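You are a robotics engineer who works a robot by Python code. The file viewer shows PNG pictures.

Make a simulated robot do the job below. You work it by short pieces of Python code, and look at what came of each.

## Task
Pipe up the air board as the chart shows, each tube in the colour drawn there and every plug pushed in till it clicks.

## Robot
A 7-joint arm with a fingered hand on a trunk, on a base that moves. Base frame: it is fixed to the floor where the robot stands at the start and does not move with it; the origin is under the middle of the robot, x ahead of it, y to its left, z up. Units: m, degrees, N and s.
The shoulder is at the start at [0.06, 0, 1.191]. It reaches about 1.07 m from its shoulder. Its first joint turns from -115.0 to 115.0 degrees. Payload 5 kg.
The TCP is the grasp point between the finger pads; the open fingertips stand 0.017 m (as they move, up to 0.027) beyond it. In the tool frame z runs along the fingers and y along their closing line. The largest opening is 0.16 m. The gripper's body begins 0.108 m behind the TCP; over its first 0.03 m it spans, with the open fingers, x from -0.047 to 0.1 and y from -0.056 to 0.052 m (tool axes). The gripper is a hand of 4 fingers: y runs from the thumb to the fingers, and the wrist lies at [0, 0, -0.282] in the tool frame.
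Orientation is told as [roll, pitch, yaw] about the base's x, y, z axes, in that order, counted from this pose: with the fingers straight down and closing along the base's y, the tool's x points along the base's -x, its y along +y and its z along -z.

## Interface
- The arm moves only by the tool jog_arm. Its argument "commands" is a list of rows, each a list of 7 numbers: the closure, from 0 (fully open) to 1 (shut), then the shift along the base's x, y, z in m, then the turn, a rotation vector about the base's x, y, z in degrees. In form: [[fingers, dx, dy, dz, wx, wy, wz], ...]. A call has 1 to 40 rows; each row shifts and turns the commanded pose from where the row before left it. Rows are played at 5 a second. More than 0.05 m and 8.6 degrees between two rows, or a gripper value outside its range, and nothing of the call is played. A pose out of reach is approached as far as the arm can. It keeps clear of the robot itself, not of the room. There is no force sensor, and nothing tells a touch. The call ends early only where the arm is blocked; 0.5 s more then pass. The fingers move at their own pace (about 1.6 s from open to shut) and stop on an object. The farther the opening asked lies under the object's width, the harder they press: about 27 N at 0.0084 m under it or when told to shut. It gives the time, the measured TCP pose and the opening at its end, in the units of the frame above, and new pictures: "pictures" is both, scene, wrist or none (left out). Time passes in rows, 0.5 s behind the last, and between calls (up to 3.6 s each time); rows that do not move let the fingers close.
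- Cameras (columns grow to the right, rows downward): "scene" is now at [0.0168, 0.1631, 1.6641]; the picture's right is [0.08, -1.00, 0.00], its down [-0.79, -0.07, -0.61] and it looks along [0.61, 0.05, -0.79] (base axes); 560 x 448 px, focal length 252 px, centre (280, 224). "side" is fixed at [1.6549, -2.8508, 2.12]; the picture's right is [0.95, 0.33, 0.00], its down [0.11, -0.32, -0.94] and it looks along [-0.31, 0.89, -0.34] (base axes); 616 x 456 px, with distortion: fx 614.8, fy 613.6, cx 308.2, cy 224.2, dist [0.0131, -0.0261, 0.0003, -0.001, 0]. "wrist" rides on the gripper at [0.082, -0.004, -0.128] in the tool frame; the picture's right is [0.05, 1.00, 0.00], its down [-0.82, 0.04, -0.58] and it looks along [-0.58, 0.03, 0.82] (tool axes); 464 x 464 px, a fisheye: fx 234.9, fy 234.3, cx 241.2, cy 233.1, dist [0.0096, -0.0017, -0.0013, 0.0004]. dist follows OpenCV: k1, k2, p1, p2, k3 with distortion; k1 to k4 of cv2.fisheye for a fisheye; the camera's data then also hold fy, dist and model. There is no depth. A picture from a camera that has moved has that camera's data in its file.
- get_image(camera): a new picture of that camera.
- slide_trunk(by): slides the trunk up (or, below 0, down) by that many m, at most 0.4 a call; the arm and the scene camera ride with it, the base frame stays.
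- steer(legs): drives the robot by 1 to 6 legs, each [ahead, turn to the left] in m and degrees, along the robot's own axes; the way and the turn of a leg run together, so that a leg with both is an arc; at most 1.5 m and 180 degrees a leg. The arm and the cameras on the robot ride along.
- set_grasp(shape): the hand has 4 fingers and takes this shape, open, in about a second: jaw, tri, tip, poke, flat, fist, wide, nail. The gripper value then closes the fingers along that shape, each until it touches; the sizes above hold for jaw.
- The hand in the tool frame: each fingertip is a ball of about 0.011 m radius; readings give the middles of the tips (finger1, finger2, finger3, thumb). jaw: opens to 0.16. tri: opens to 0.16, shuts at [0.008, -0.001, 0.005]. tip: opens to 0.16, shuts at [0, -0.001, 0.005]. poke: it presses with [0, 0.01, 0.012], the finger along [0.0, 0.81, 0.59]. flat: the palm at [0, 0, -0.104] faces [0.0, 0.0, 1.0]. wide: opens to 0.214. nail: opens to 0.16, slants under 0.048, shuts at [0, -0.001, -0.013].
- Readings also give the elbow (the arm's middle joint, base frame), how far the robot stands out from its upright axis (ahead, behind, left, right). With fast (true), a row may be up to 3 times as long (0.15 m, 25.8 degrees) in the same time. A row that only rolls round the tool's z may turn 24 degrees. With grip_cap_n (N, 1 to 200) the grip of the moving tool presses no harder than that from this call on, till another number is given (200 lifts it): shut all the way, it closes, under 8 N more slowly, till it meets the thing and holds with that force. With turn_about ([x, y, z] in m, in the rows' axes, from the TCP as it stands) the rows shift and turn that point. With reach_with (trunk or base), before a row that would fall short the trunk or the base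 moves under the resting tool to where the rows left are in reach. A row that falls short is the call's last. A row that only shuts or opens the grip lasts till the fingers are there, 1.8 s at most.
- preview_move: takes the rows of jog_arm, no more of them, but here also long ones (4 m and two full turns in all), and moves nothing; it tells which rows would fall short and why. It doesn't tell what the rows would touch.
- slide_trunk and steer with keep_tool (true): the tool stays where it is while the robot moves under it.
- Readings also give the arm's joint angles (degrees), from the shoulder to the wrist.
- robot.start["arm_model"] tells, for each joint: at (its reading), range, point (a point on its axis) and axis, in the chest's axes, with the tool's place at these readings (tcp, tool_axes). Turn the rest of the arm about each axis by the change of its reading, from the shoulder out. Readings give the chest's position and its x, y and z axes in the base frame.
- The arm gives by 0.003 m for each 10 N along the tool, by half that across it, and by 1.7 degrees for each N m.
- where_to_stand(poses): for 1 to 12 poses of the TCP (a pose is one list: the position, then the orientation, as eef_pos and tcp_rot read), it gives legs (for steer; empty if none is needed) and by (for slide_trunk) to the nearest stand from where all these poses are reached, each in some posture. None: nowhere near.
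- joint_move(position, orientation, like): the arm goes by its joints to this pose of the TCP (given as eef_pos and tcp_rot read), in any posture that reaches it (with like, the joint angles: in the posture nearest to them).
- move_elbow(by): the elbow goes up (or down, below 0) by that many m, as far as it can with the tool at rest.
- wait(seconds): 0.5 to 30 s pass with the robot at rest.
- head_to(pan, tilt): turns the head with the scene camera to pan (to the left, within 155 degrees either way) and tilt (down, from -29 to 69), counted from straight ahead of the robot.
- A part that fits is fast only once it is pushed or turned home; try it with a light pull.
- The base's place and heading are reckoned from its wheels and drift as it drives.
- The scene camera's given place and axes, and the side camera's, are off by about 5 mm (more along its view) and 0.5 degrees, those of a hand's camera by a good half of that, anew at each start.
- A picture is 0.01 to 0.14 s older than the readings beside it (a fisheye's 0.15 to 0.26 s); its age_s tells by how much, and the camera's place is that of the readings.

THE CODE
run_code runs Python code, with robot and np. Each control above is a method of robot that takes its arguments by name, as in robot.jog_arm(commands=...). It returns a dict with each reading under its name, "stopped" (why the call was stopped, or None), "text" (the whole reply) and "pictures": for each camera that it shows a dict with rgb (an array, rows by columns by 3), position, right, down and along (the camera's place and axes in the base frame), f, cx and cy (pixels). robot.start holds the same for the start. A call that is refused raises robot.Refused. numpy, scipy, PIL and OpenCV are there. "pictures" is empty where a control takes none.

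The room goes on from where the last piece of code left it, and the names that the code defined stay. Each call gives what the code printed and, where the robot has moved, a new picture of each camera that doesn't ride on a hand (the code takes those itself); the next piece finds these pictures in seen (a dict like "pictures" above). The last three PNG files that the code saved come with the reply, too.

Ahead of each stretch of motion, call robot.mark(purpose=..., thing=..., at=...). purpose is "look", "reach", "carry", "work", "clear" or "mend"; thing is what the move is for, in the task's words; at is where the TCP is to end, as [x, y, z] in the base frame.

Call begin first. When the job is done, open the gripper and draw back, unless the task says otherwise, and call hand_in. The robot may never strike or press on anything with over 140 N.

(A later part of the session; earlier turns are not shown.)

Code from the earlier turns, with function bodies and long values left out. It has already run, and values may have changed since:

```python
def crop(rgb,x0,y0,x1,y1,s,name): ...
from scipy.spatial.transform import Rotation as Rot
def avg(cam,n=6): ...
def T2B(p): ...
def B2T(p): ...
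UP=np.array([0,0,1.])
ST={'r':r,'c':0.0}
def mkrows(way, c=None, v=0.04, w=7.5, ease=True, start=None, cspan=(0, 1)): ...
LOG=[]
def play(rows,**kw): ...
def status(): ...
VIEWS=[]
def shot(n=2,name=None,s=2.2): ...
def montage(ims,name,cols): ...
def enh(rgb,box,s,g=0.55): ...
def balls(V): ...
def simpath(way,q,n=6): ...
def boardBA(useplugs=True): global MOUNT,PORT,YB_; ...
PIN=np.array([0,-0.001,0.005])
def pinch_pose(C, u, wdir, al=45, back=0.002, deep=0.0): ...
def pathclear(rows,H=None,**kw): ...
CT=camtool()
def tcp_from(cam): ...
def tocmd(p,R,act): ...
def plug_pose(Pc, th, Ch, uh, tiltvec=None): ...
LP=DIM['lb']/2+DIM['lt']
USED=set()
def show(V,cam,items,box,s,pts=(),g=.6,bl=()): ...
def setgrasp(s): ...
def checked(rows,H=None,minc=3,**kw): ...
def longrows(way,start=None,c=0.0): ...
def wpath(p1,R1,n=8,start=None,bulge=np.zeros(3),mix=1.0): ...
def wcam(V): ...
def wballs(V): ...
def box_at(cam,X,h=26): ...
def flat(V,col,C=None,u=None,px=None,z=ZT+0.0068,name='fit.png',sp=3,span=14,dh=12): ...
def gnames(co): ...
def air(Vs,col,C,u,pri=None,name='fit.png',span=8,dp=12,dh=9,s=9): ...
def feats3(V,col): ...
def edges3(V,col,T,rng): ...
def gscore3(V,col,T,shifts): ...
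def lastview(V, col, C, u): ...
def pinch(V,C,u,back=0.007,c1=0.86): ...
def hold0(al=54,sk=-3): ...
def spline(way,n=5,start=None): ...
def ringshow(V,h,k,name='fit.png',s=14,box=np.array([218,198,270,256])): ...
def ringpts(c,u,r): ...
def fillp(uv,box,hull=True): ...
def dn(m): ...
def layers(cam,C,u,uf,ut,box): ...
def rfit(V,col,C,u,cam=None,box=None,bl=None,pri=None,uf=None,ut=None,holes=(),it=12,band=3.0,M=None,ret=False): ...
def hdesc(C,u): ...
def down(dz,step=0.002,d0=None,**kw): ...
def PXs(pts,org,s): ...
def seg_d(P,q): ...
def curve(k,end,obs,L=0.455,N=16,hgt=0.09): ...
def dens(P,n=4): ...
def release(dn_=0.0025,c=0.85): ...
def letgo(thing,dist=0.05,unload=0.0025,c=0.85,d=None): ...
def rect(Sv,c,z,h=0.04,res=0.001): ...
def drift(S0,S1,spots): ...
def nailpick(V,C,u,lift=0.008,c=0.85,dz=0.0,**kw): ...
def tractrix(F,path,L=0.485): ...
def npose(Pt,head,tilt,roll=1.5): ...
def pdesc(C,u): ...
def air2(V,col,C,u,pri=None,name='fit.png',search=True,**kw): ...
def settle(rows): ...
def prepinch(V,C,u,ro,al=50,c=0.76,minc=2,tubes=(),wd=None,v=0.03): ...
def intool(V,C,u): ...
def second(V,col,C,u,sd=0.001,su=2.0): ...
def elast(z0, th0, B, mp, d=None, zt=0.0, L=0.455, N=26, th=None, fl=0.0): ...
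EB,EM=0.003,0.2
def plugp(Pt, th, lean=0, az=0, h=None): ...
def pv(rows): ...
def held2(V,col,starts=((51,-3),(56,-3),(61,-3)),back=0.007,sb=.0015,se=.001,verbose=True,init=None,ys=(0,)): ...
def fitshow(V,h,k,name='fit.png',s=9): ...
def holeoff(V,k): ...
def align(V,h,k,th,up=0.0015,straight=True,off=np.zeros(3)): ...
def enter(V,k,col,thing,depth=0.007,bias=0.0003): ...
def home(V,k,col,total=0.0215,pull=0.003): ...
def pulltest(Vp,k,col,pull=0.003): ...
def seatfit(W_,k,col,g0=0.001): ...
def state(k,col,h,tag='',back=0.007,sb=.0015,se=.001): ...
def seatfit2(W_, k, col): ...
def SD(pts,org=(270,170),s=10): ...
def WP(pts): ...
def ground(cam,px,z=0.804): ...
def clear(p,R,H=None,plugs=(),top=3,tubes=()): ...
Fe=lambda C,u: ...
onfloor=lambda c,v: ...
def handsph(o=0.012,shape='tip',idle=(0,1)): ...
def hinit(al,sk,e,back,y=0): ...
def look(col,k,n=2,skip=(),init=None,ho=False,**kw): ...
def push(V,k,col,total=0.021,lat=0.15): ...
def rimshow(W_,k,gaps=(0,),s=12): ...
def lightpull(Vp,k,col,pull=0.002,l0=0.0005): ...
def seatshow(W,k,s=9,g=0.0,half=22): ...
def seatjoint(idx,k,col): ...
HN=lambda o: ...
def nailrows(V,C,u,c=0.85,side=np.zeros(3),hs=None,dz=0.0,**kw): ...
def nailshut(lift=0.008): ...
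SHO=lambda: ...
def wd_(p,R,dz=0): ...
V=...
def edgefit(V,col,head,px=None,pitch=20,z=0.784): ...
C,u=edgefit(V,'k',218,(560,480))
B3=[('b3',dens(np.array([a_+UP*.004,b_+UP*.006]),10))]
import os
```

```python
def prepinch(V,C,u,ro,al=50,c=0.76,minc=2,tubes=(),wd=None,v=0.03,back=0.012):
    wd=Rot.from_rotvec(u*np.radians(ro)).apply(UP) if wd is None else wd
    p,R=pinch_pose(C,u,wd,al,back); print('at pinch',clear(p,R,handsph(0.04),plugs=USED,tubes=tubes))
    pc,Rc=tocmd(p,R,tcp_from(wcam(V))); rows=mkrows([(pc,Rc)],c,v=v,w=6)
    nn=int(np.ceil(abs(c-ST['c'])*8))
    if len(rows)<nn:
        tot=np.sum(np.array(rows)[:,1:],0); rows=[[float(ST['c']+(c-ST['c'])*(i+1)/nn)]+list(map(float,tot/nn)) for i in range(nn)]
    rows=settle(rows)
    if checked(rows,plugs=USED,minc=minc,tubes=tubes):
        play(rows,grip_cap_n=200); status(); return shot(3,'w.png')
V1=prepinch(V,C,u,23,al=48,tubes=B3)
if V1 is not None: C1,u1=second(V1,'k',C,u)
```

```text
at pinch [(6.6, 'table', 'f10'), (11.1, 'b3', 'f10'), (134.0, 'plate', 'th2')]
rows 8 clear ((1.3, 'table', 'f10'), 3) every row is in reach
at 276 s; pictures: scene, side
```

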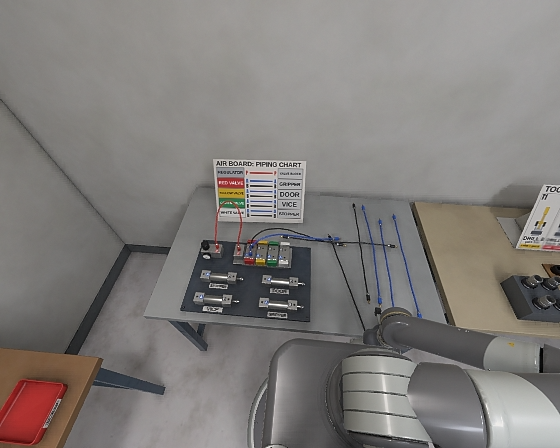

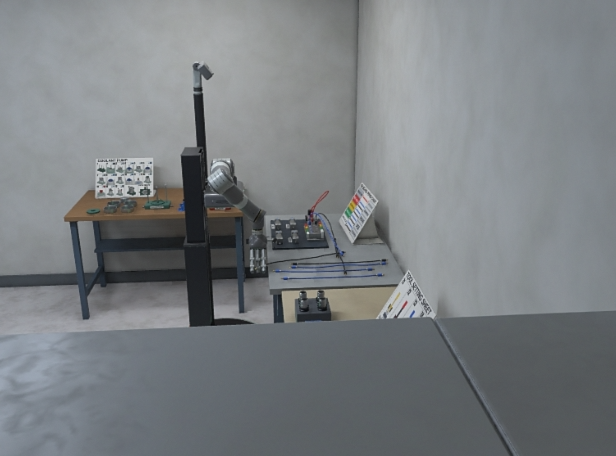

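```python
def prepinch(V,C,u,ro,al=50,c=0.76,minc=2,tubes=(),wd=None,v=0.03,back=0.012,bulge=0.008):
    wd=Rot.from_rotvec(u*np.radians(ro)).apply(UP) if wd is None else wd
    p,R=pinch_pose(C,u,wd,al,back); print('at pinch',clear(p,R,handsph(0.04),plugs=USED,tubes=tubes))
    pc,Rc=tocmd(p,R,tcp_from(wcam(V))); p0,Ra=ST['cmd']
    n=max(int(np.ceil(abs(c-ST['c'])*8)),int(np.ceil(np.linalg.norm(pc-p0)/v+1)),int(np.ceil(np.degrees(Rot.from_matrix(Rc@Ra.T).magnitude())/6.5+1)),2)
    wts=np.ones(n); wts[0]=wts[-1]=.5; f=np.r_[0,np.cumsum(wts)/wts.sum()]; P=p0+np.outer(f,pc-p0)+np.outer(4*f*(1-f),UP*bulge); rv=np.degrees(Rot.from_matrix(Rc@Ra.T).as_rotvec())
    rows=settle([[float(ST['c']+(c-ST['c'])*(i+1)/n)]+list(map(float,P[i+1]-P[i]))+list(map(float,rv*(f[i+1]-f[i]))) for i in range(n)])
    if checked(rows,plugs=USED,minc=minc,tubes=tubes):
        play(rows,grip_cap_n=200); status(); return shot(3,'w.png')
V1=prepinch(V,C,u,23,al=48,tubes=B3)
if V1 is not None: C1,u1=second(V1,'k',C,u)
```

```text
at pinch [(6.6, 'table', 'f10'), (11.1, 'b3', 'f10'), (134.0, 'plate', 'th2')]
rows 8 clear ((6.0, 'table', 'f10'), 6) every row is in reach
t 278.1 tcp [ 0.4062 -0.0106  0.7969] T [ 0.3698 -0.1685  0.7969] rot [23.8, -21.9, -158.0] open 0.0494 | meas-cmd mm [ 0.2 -0.4 -0.3] deg [-0.22 -0.13  0.22] q [54.8, 82.0, 36.4, 130.4, 100.0, -87.0, 7.5]
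in tool: alpha 48.1 skew -0.2 | e 0.2 back 10.2 y -0.1
air: T [ 0.3566 -0.1704  0.7906] head 218.1 pitch 17.0 score 56 rms 0.59 n 89 [0.2 0.2 0.2 0.4 0.4]
air2: T [ 0.3573 -0.1702  0.7908] head 218.7 pitch 16.9 cost 804 n 607 dist 0.1656
in tool: alpha 48.0 skew 0.2 | e -1.4 back 10.0 y -0.5
air2: T [ 0.3571 -0.1703  0.7907] head 218.7 pitch 16.9 cost 798 n 607 dist 0.1658
in tool: alpha 48.0 skew 0.2 | e -1.4 back 10.2 y -0.5
at 278 s; pictures: scene, side, w.png, fit.png
```

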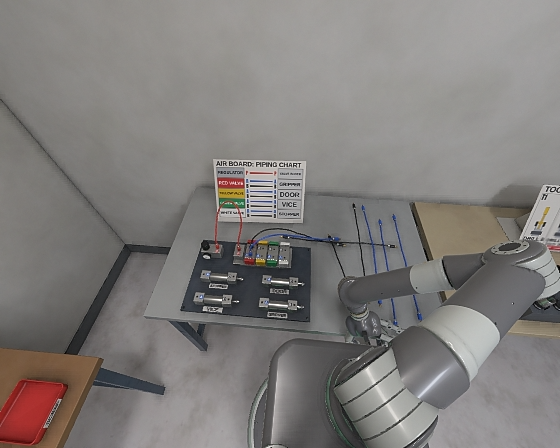

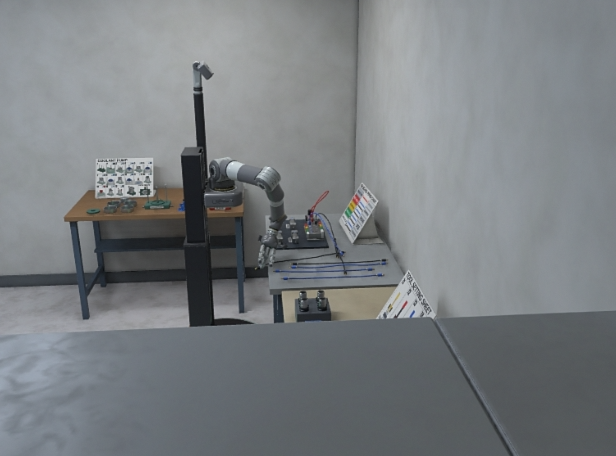

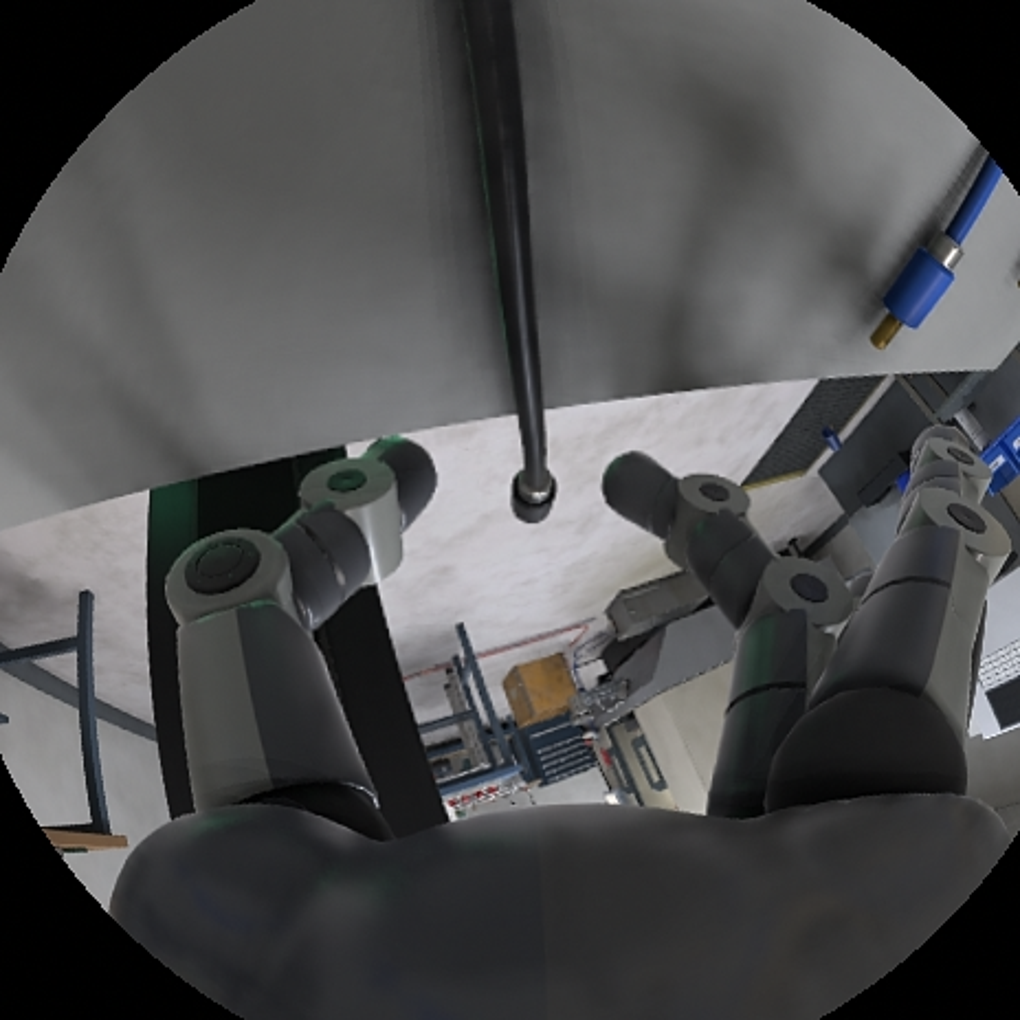

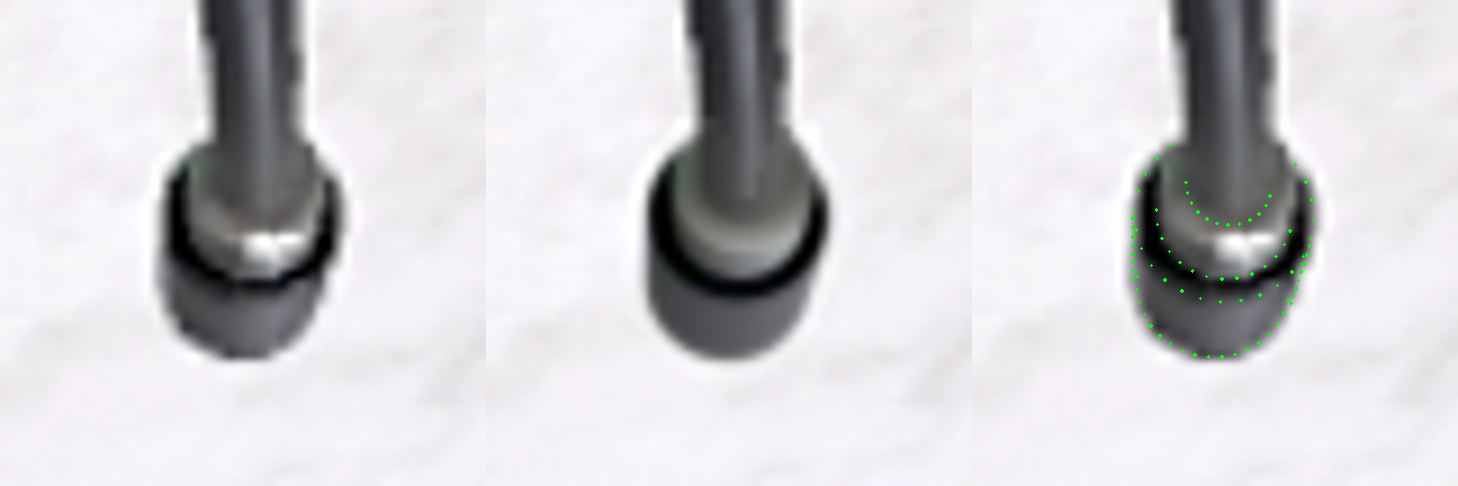

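```python
pinch(V1,C1,u1,back=0.012)
V=shot(3,'w.png'); HP=dict(back=0.0128,sb=.0015,se=.0015)
h=held2(V,'k',init=hinit(49,0,0,12.8),**HP)
def hshow(V,h,name='fit.png'):
    f=V['fit']; box=f['box']; montage([enh(V['rgb'],box,9,.6),enh(f['img'],box,9,.6),show(V,CT,[h],box,9,bl=balls(V))],name,3)
hshow(V,h); print(V['tips'][[1,3]])
```

```text
t 280.4 tcp [ 0.4068 -0.0087  0.7988] T [ 0.3711 -0.167   0.7988] rot [23.7, -21.9, -157.9] open 0.0079 | meas-cmd mm [ 0.3 -0.1 -0. ] deg [-0.14 -0.09  0.28] q [54.7, 81.8, 36.6, 130.5, 100.3, -87.0, 7.5]
   alpha 45.9 skew -3.2 e -0.6 back 12.7 y 0.5 tip [-27.   -2.   29.3] cost 254 170
[[-0.001   0.0091  0.0033]
 [ 0.0006 -0.0152  0.0027]]
at 281 s; pictures: scene, side, w.png, fit.png
```

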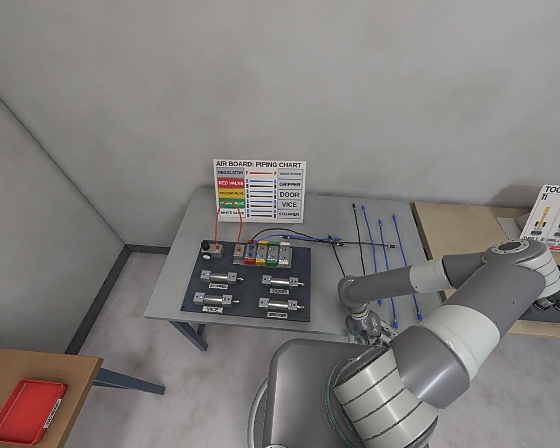

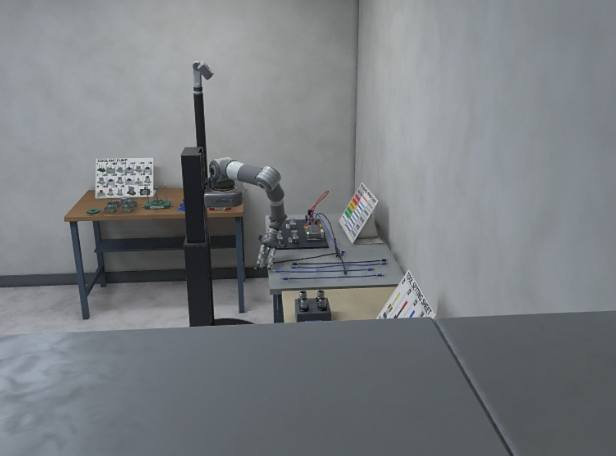

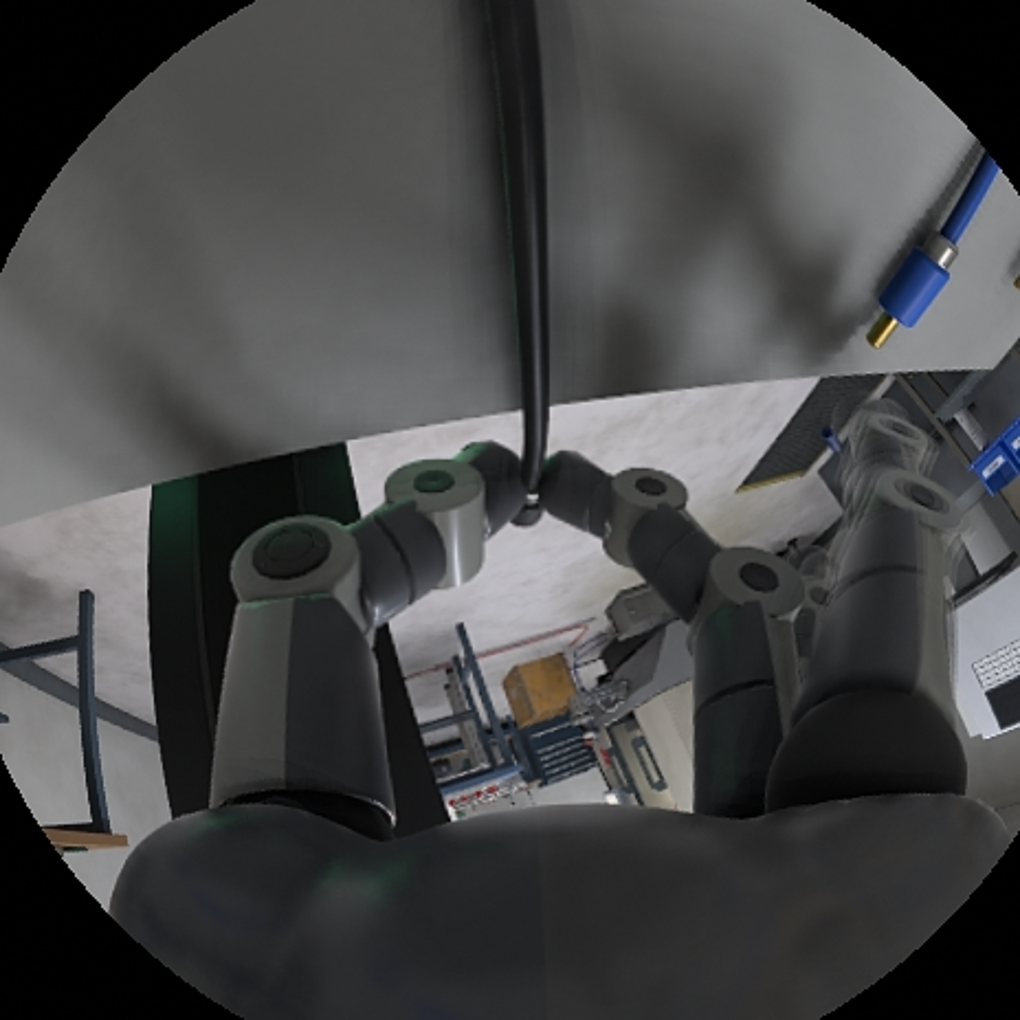

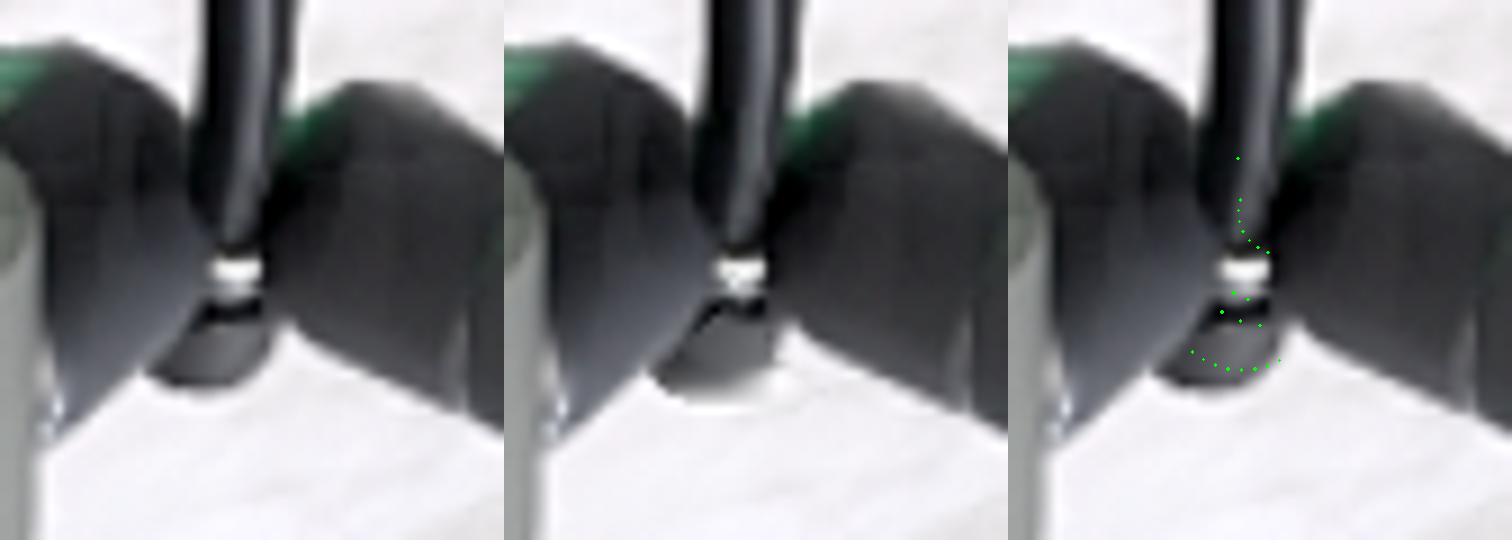

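```python
r=robot.get_image(camera='wrist'); print({k:r[k] for k in r if k in('opening','fingertips','clock')})
if 'fingertips' in r: ST['r']={**ST['r'],**{k:r[k] for k in r if k!='pictures'}}
V=shot(4,'w.png')
for ini in (hinit(49,-5,0,17),hinit(52,-5,0,14),hinit(47,-5,0,20)):
    h=held2(V,'k',init=ini,back=0.016,sb=.004,se=.0015)
box=np.array([216,196,272,256]); montage([enh(V['rgb'],box,12,.45),show(V,CT,[h],box,12,g=.45)],'fit.png',2)
```

```text
{}
   alpha 50.8 skew -2.5 e 0.2 back 16.3 y -3.7 tip [-31.2  -5.9  29.7] cost 126 190
   alpha 52.1 skew -7.7 e 1.0 back 17.0 y -1.1 tip [-31.6  -7.2  29.9] cost 155 217
   alpha 50.6 skew -2.7 e -0.1 back 15.2 y -3.6 tip [-30.5  -6.   28.9] cost 112 169
at 287 s; pictures: w.png, fit.png
```

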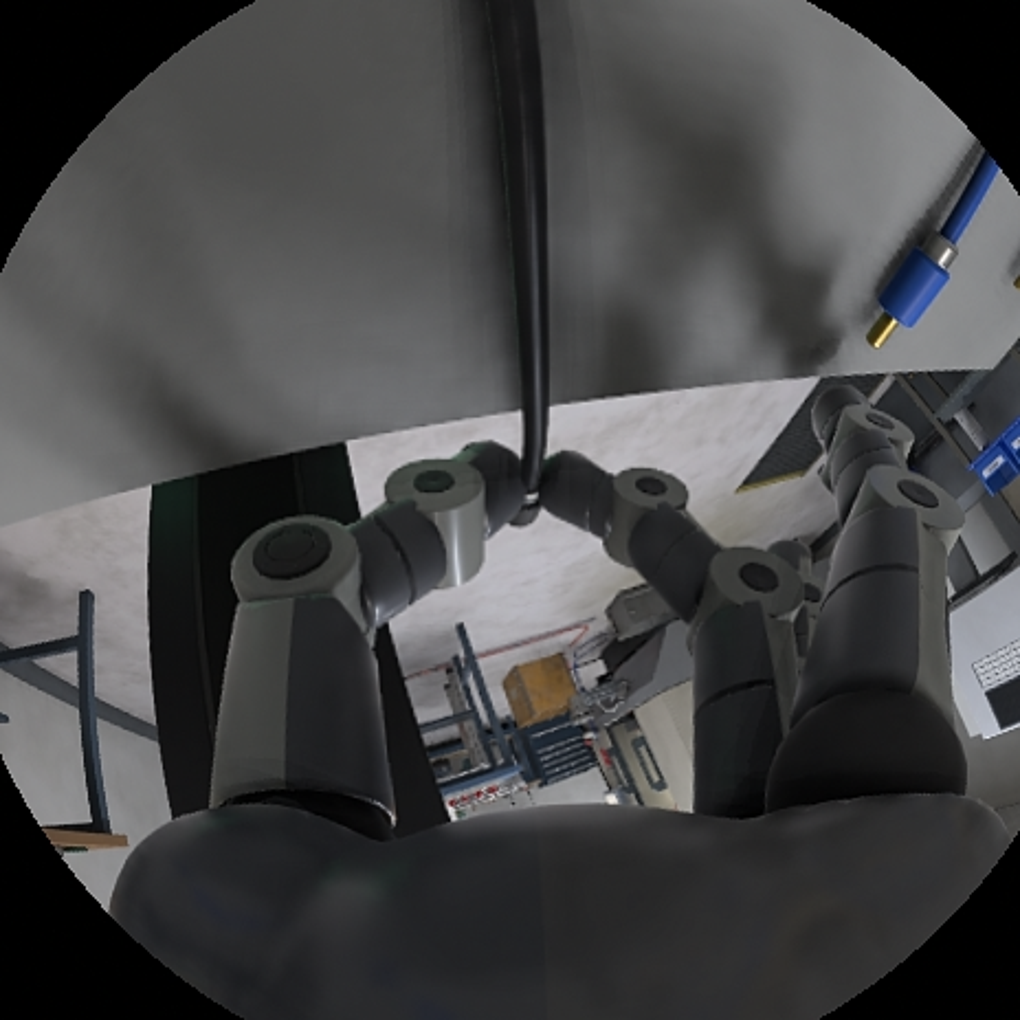

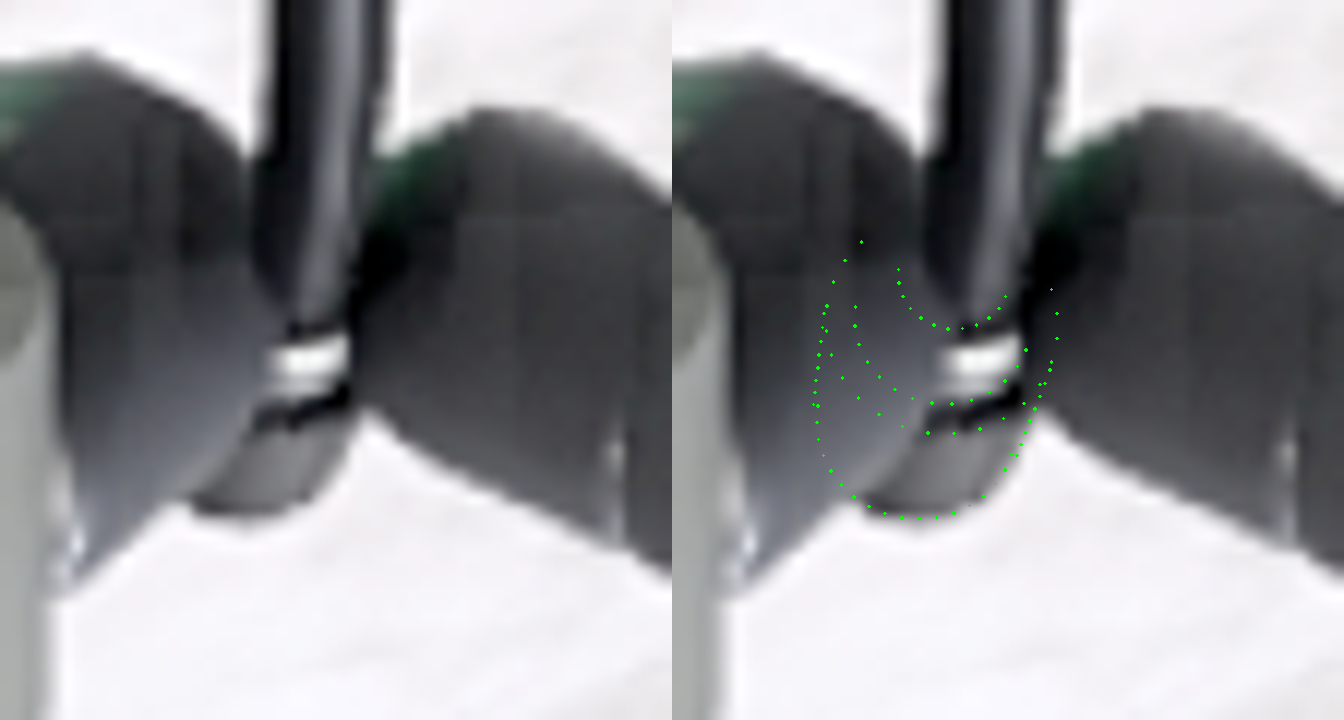

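```python
p,R=ST['cmd']; d=u1*0.011
robot.mark(purpose='mend',thing='black tube plug, new grip on its body',at=[float(x) for x in p+d])
play([[0.8,0,0,0,0,0,0],[0.8]+list(map(float,d/2))+[0,0,0],[0.8]+list(map(float,d/2))+[0,0,0],[0.8,0,0,0,0,0,0]]); status()
V1=shot(3,'w.png'); C2,u2=air2(V1,'k',C1+u1*0.005,u1,dp=4,dh=6); intool(V1,C2,u2); print(np.round(B2T(C2-C1)*1e3,1),(C2-C1)@u1)
```

```text
t 288.5 tcp [ 0.3974 -0.0149  0.7964] T [ 0.36   -0.169   0.7964] rot [23.7, -21.9, -157.9] open 0.032 | meas-cmd mm [-0.9  0.2  0.8] deg [-0.14 -0.09  0.28] q [55.1, 81.9, 35.4, 131.4, 98.7, -86.5, 8.3]
air: T [ 0.3538 -0.1707  0.7892] head 216.8 pitch 15.9 score 57 rms 0.50 n 82 [1.2 1.2 0.9 0.4 0.5]
air2: T [ 0.3545 -0.1705  0.7896] head 218.0 pitch 16.9 cost 1071 n 675 dist 0.1608
in tool: alpha 48.3 skew -0.4 | e 0.7 back 4.3 y 0.4
[-2.6 -0.2 -1.1] 0.00275059452639447
at 288 s; pictures: scene, side, w.png, fit.png
```

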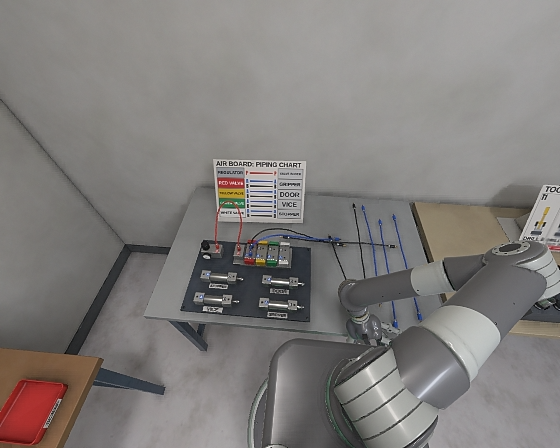

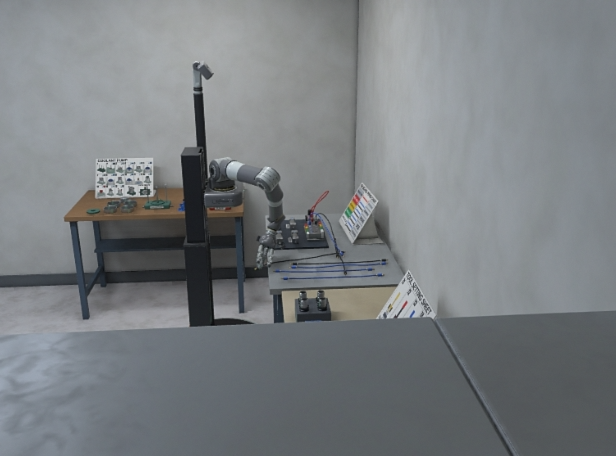

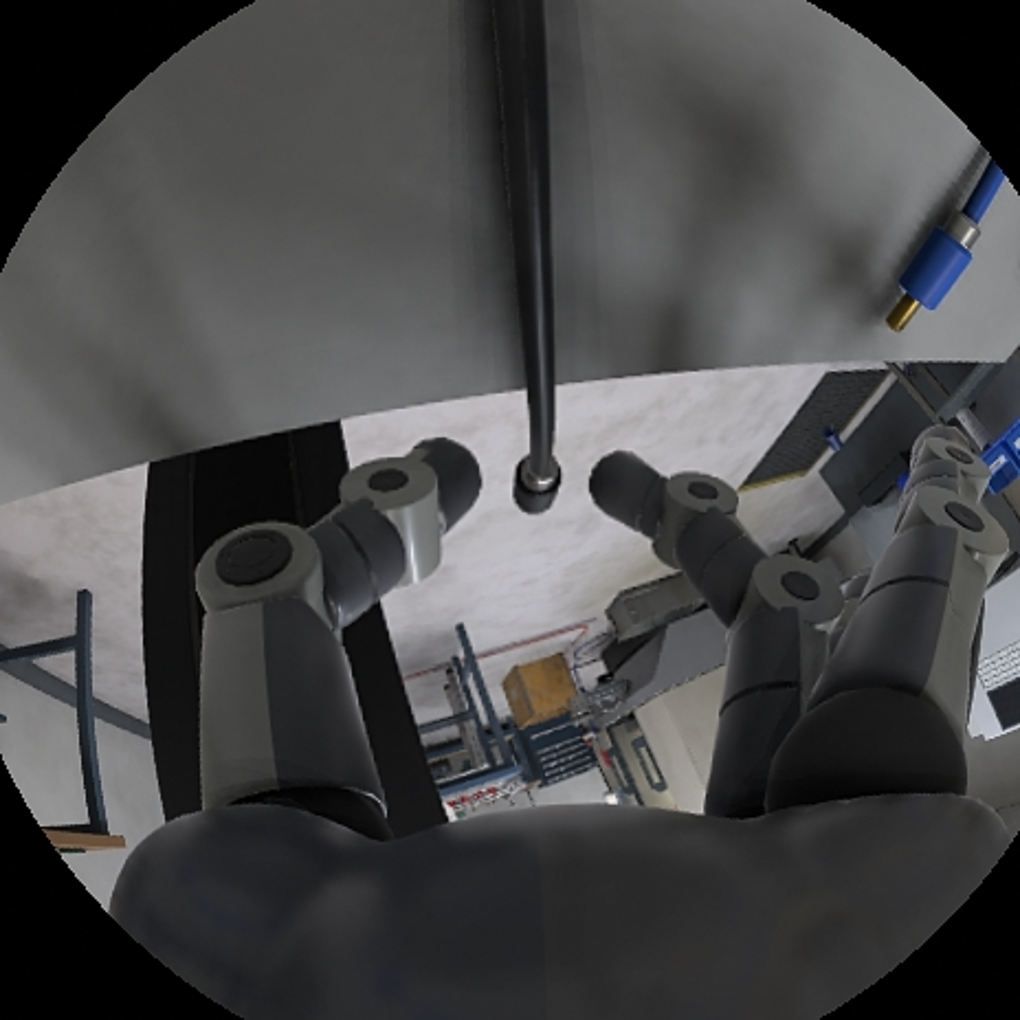

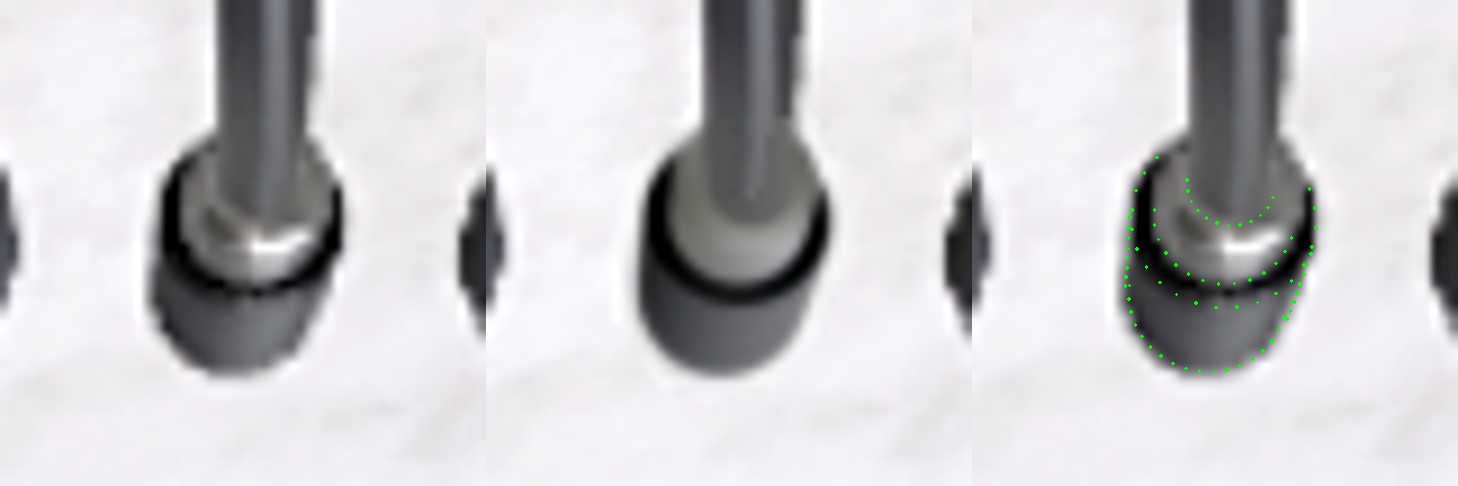

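```python
def pinch(V,C,u,back=0.007,c1=0.86):
    p,R=tcp_from(wcam(V)); d=(C-u*back)-(p+R@PIN)
    play([[c1]+list(map(float,d))+[0,0,0],[c1,0,0,0,0,0,0],[1,0,0,0,0,0,0]],grip_cap_n=200); status()
    t=np.array(ST['r']['fingertips']); print('pad distance %.1f'%(np.linalg.norm(t[1]-t[3])*1e3))
pinch(V1,C2,u2,back=0.0065)
V=shot(2,'w.png'); HP=dict(back=0.0085,sb=.0012,se=.0012)
h=held2(V,'k',init=hinit(49,-2,0,8.5),**HP); hshow(V,h)
```

```text
t 290.4 tcp [ 0.3988 -0.0134  0.7953] T [ 0.3619 -0.1682  0.7953] rot [23.7, -21.9, -157.9] open 0.0103 | meas-cmd mm [-1.7  0.9 -0.5] deg [-0.14 -0.09  0.28] q [54.9, 81.9, 35.5, 131.2, 98.9, -86.4, 8.1]
pad distance 30.6
   alpha 47.1 skew -1.7 e 0.4 back 8.1 y -1.0 tip [-23.5  -2.5  26.4] cost 566 429
at 290 s; pictures: scene, side, w.png, fit.png
```

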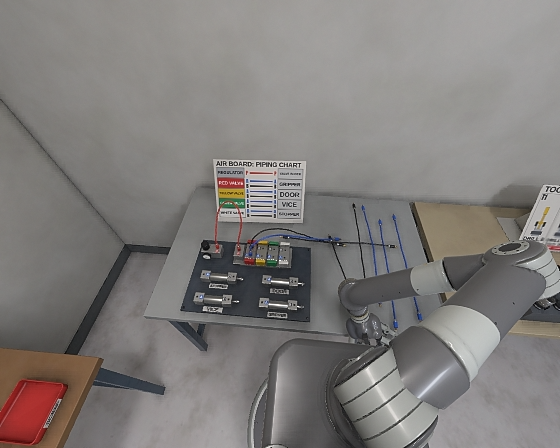

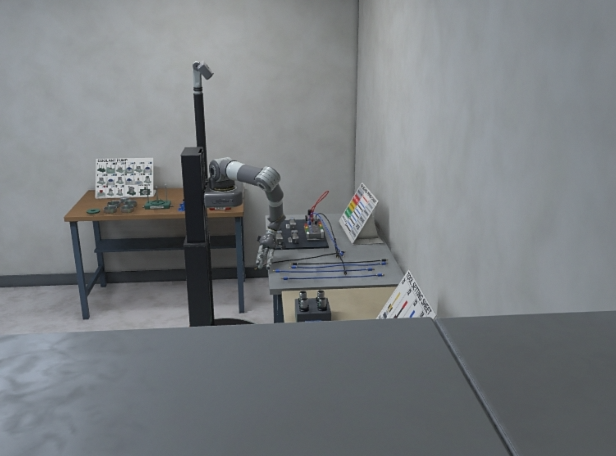

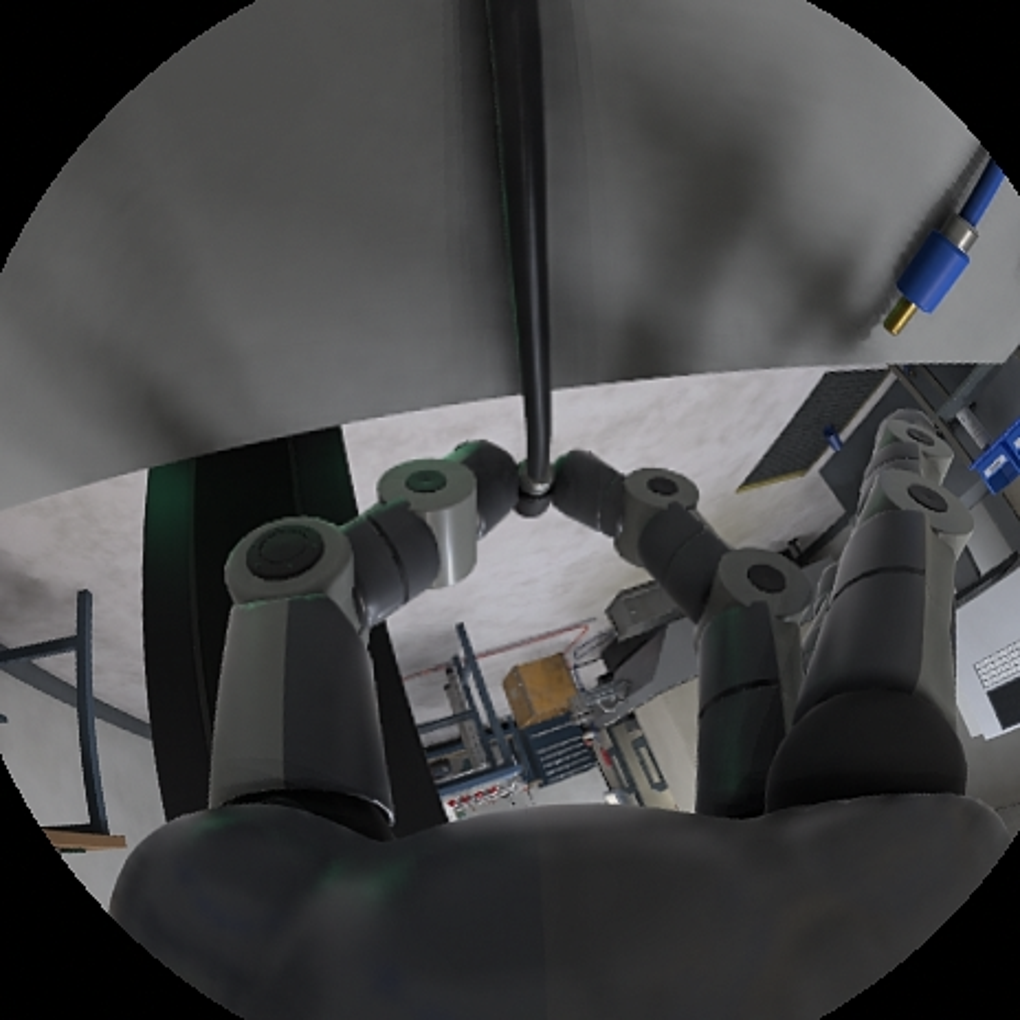

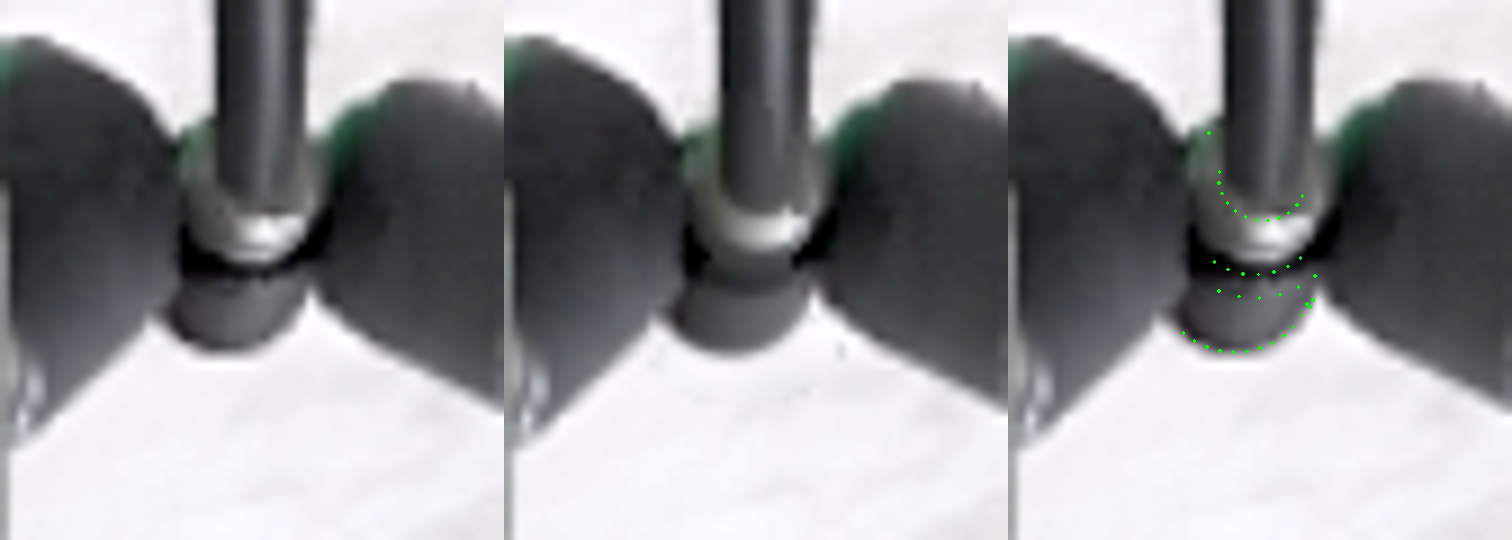

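```python
print(EB,EM)
for ln in (10,25,40,55):
    e=elast(0.6,np.radians(90-ln),EB,EM); print(ln,'aside %.3f drop %.3f'%(e['xt']+0.018*np.sin(np.radians(ln)),0.6-e['zt']-0.018*np.cos(np.radians(ln))),'top %.3f'%(e['z'].max()-.6))
for z0 in (0.086,0.12,0.18,0.25,0.32):
    e=elast(z0,np.radians(90),EB,EM); e2=elast(z0,np.radians(70),EB,EM); print(z0,'free span %.3f pitch %.0f | lean20 %.3f'%(e['xt'],e['pitch'],e2['xt']))
for d in (0.36,0.38,0.39,0.40,0.41,0.42,0.43):
    e=elast(0.086,np.radians(90),EB,EM,d=d); print(d,'pitch %.0f H/N %.2f'%(e['pitch'],e['H']/max(e['N'],1e-6)))
hp=hinit(51,-2,0,8)
way=spline([plugp([0.385,-0.165,0.875],-8,70,15,hp),plugp([0.53,-0.14,1.06],-2,60,15,hp),plugp([0.67,-0.10,1.19],8,40,12,hp),plugp([0.715,-0.085,1.265],15,28,-8,hp)])
rows=settle(mkrows(way,v=0.042,w=7)); checked(rows,plugs=USED,minc=1); simpath(way[4::5],np.array(ST['r']['joint angles']))
```

```text
0.003 0.2
10 aside 0.159 drop 0.347 top 0.032
25 aside 0.159 drop 0.368 top 0.022
40 aside 0.156 drop 0.390 top 0.014
55 aside 0.150 drop 0.411 top 0.007
0.086 free span 0.430 pitch 10 | lean20 0.452
0.12 free span 0.417 pitch 17 | lean20 0.441
0.18 free span 0.383 pitch 32 | lean20 0.414
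0.25 free span 0.320 pitch 53 | lean20 0.362
0.32 free span 0.213 pitch 80 | lean20 0.271
0.36 pitch 46 H/N 0.50
0.38 pitch 36 H/N 0.53
0.39 pitch 30 H/N 0.54
0.4 pitch 23 H/N 0.54
0.41 pitch 16 H/N 0.50
0.42 pitch 11 H/N 0.36
0.43 pitch 10 H/N 0.02
rows 18 clear ((20.9, 'table', 'thk1'), 0) every row is in reach
[ 63.  62.  55. 142. 112. -84.  -3.] 0.0
[ 70.  52.  75. 132. 133. -86. -21.] 0.0
[ 73.  52.  89. 119. 140. -86. -33.] 0.0
[ 80.  65. 105. 110. 142. -79. -46.] 0.0
at 290 s; pictures: scene, side
```

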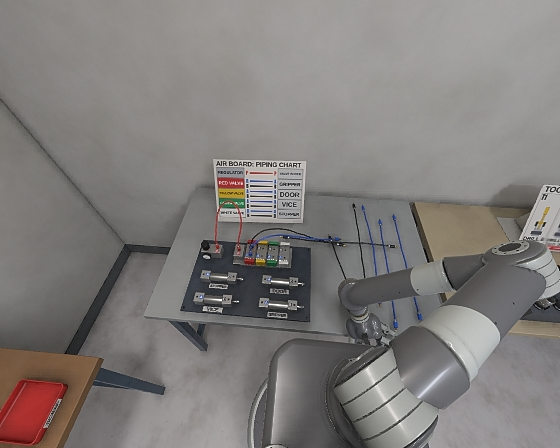

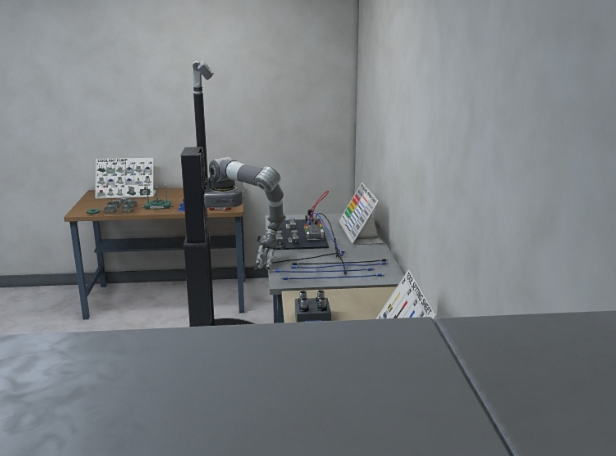

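```python
hp=hinit(53,-2,0,8)
wayA=[plugp([0.385,-0.165,0.875],-8,70,15,hp),plugp([0.52,-0.14,1.04],-2,60,15,hp),plugp([0.645,-0.105,1.14],6,42,14,hp),plugp([0.705,-0.09,1.215],12,28,-5,hp)]
wayB=[plugp([0.725,-0.085,1.165],15,22,-12,hp),plugp([0.675,0.02,1.085],17,18,-35,hp),plugp([0.63,0.12,0.99],28,10,-45,hp),plugp([0.64,0.185,0.93],55,3,-50,hp),plug_pose(PORT['YB']+UP*(LP+0.012)+T2B([-0.004,-0.006,0]),60,*hp)]
rowsA=settle(mkrows(spline(wayA),v=0.042,w=7)); rowsB=settle(mkrows(spline(wayB,start=wayA[-1]),v=0.04,w=7.5,start=wayA[-1])); print(len(rowsA),len(rowsB))
def merge(rows,m=2):
    out=[]
    for i in range(0,len(rows),m):
        ch=rows[i:i+m]; Rr=Rot.identity()
        for r_ in ch: Rr=Rot.from_rotvec(np.radians(r_[4:7]))*Rr
        out.append([ch[-1][0]]+list(map(float,np.sum([r_[1:4] for r_ in ch],0)))+list(map(float,np.degrees(Rr.as_rotvec()))))
    return out
print(robot.preview_move(commands=(rowsA+rowsB) if len(rowsA+rowsB)<=40 else merge(rowsA+rowsB))['text'][:700])
simpath(wayA+wayB,np.array(ST['r']['joint angles']))
print(pathclear(rowsA+rowsB,plugs=USED))
```

```text
17 18
every row is in reach
fingertips at the last pose, as now bent (base frame): [[0.655, 0.519, 0.933], [0.56, 0.515, 0.901], [0.656, 0.48, 0.887], [0.53, 0.516, 0.901]]
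[ 60.  69.  46. 142. 101. -85.   5.] 0.0
[ 71.  52.  75. 134. 128. -83. -20.] 0.0
[ 77.  56.  91. 123. 131. -79. -32.] 0.0
[ 83.  66. 102. 118. 131. -73. -42.] 0.0
[ 83.  75.  97. 122. 116. -64. -44.] 0.0
[ 82.  84.  87. 140.  80. -54. -19.] 0.0
[ 77. 104.  68. 146.  45. -59. -15.] 0.0
[ 66.  97.  60. 131.  40. -26. -45.] 0.0
[ 48.  99.  62. 116.  42. -23. -47.] 0.0
((15.8, 'rcaps', 'f3k1'), 32)
at 290 s; pictures: scene, side
```

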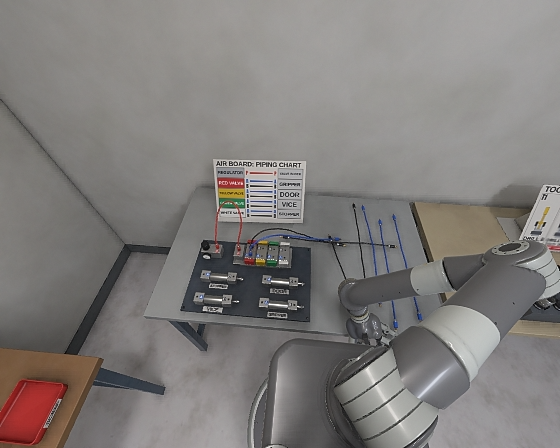

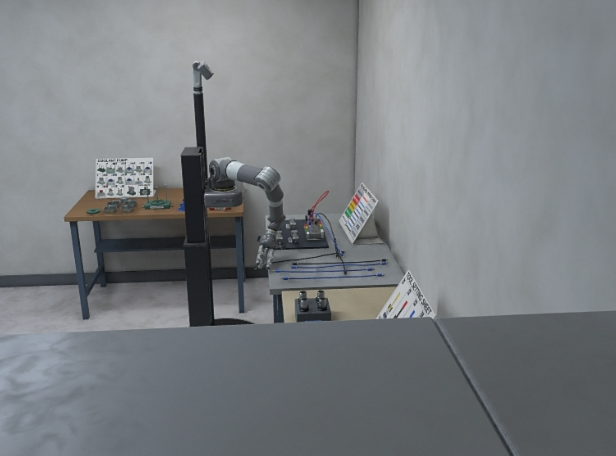

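```python
robot.mark(purpose='carry',thing='black tube plug to yellow valve B',at=[float(x) for x in wayB[-1][0]])
play(rowsA); status(); V=shot(1,'w.png')
Sc=avg('scene',1); crop(Sc['rgb'],230,130,430,330,5,'sc.png')
Sd=avg('side',1); crop(Sd['rgb'],260,140,400,290,7,'sd.png')
```

```text
t 294.1 tcp [0.6854 0.1917 1.2254] T [ 0.7058 -0.0913  1.2254] rot [-6.9, 26.4, -147.7] open 0.0104 | meas-cmd mm [-1.4 -0.3 -0.2] deg [-0.38 -0.52 -0.01] q [82.7, 66.5, 102.3, 118.3, 130.2, -73.7, -40.8]
at 296 s; pictures: scene, side, w.png, sc.png, sd.png
```

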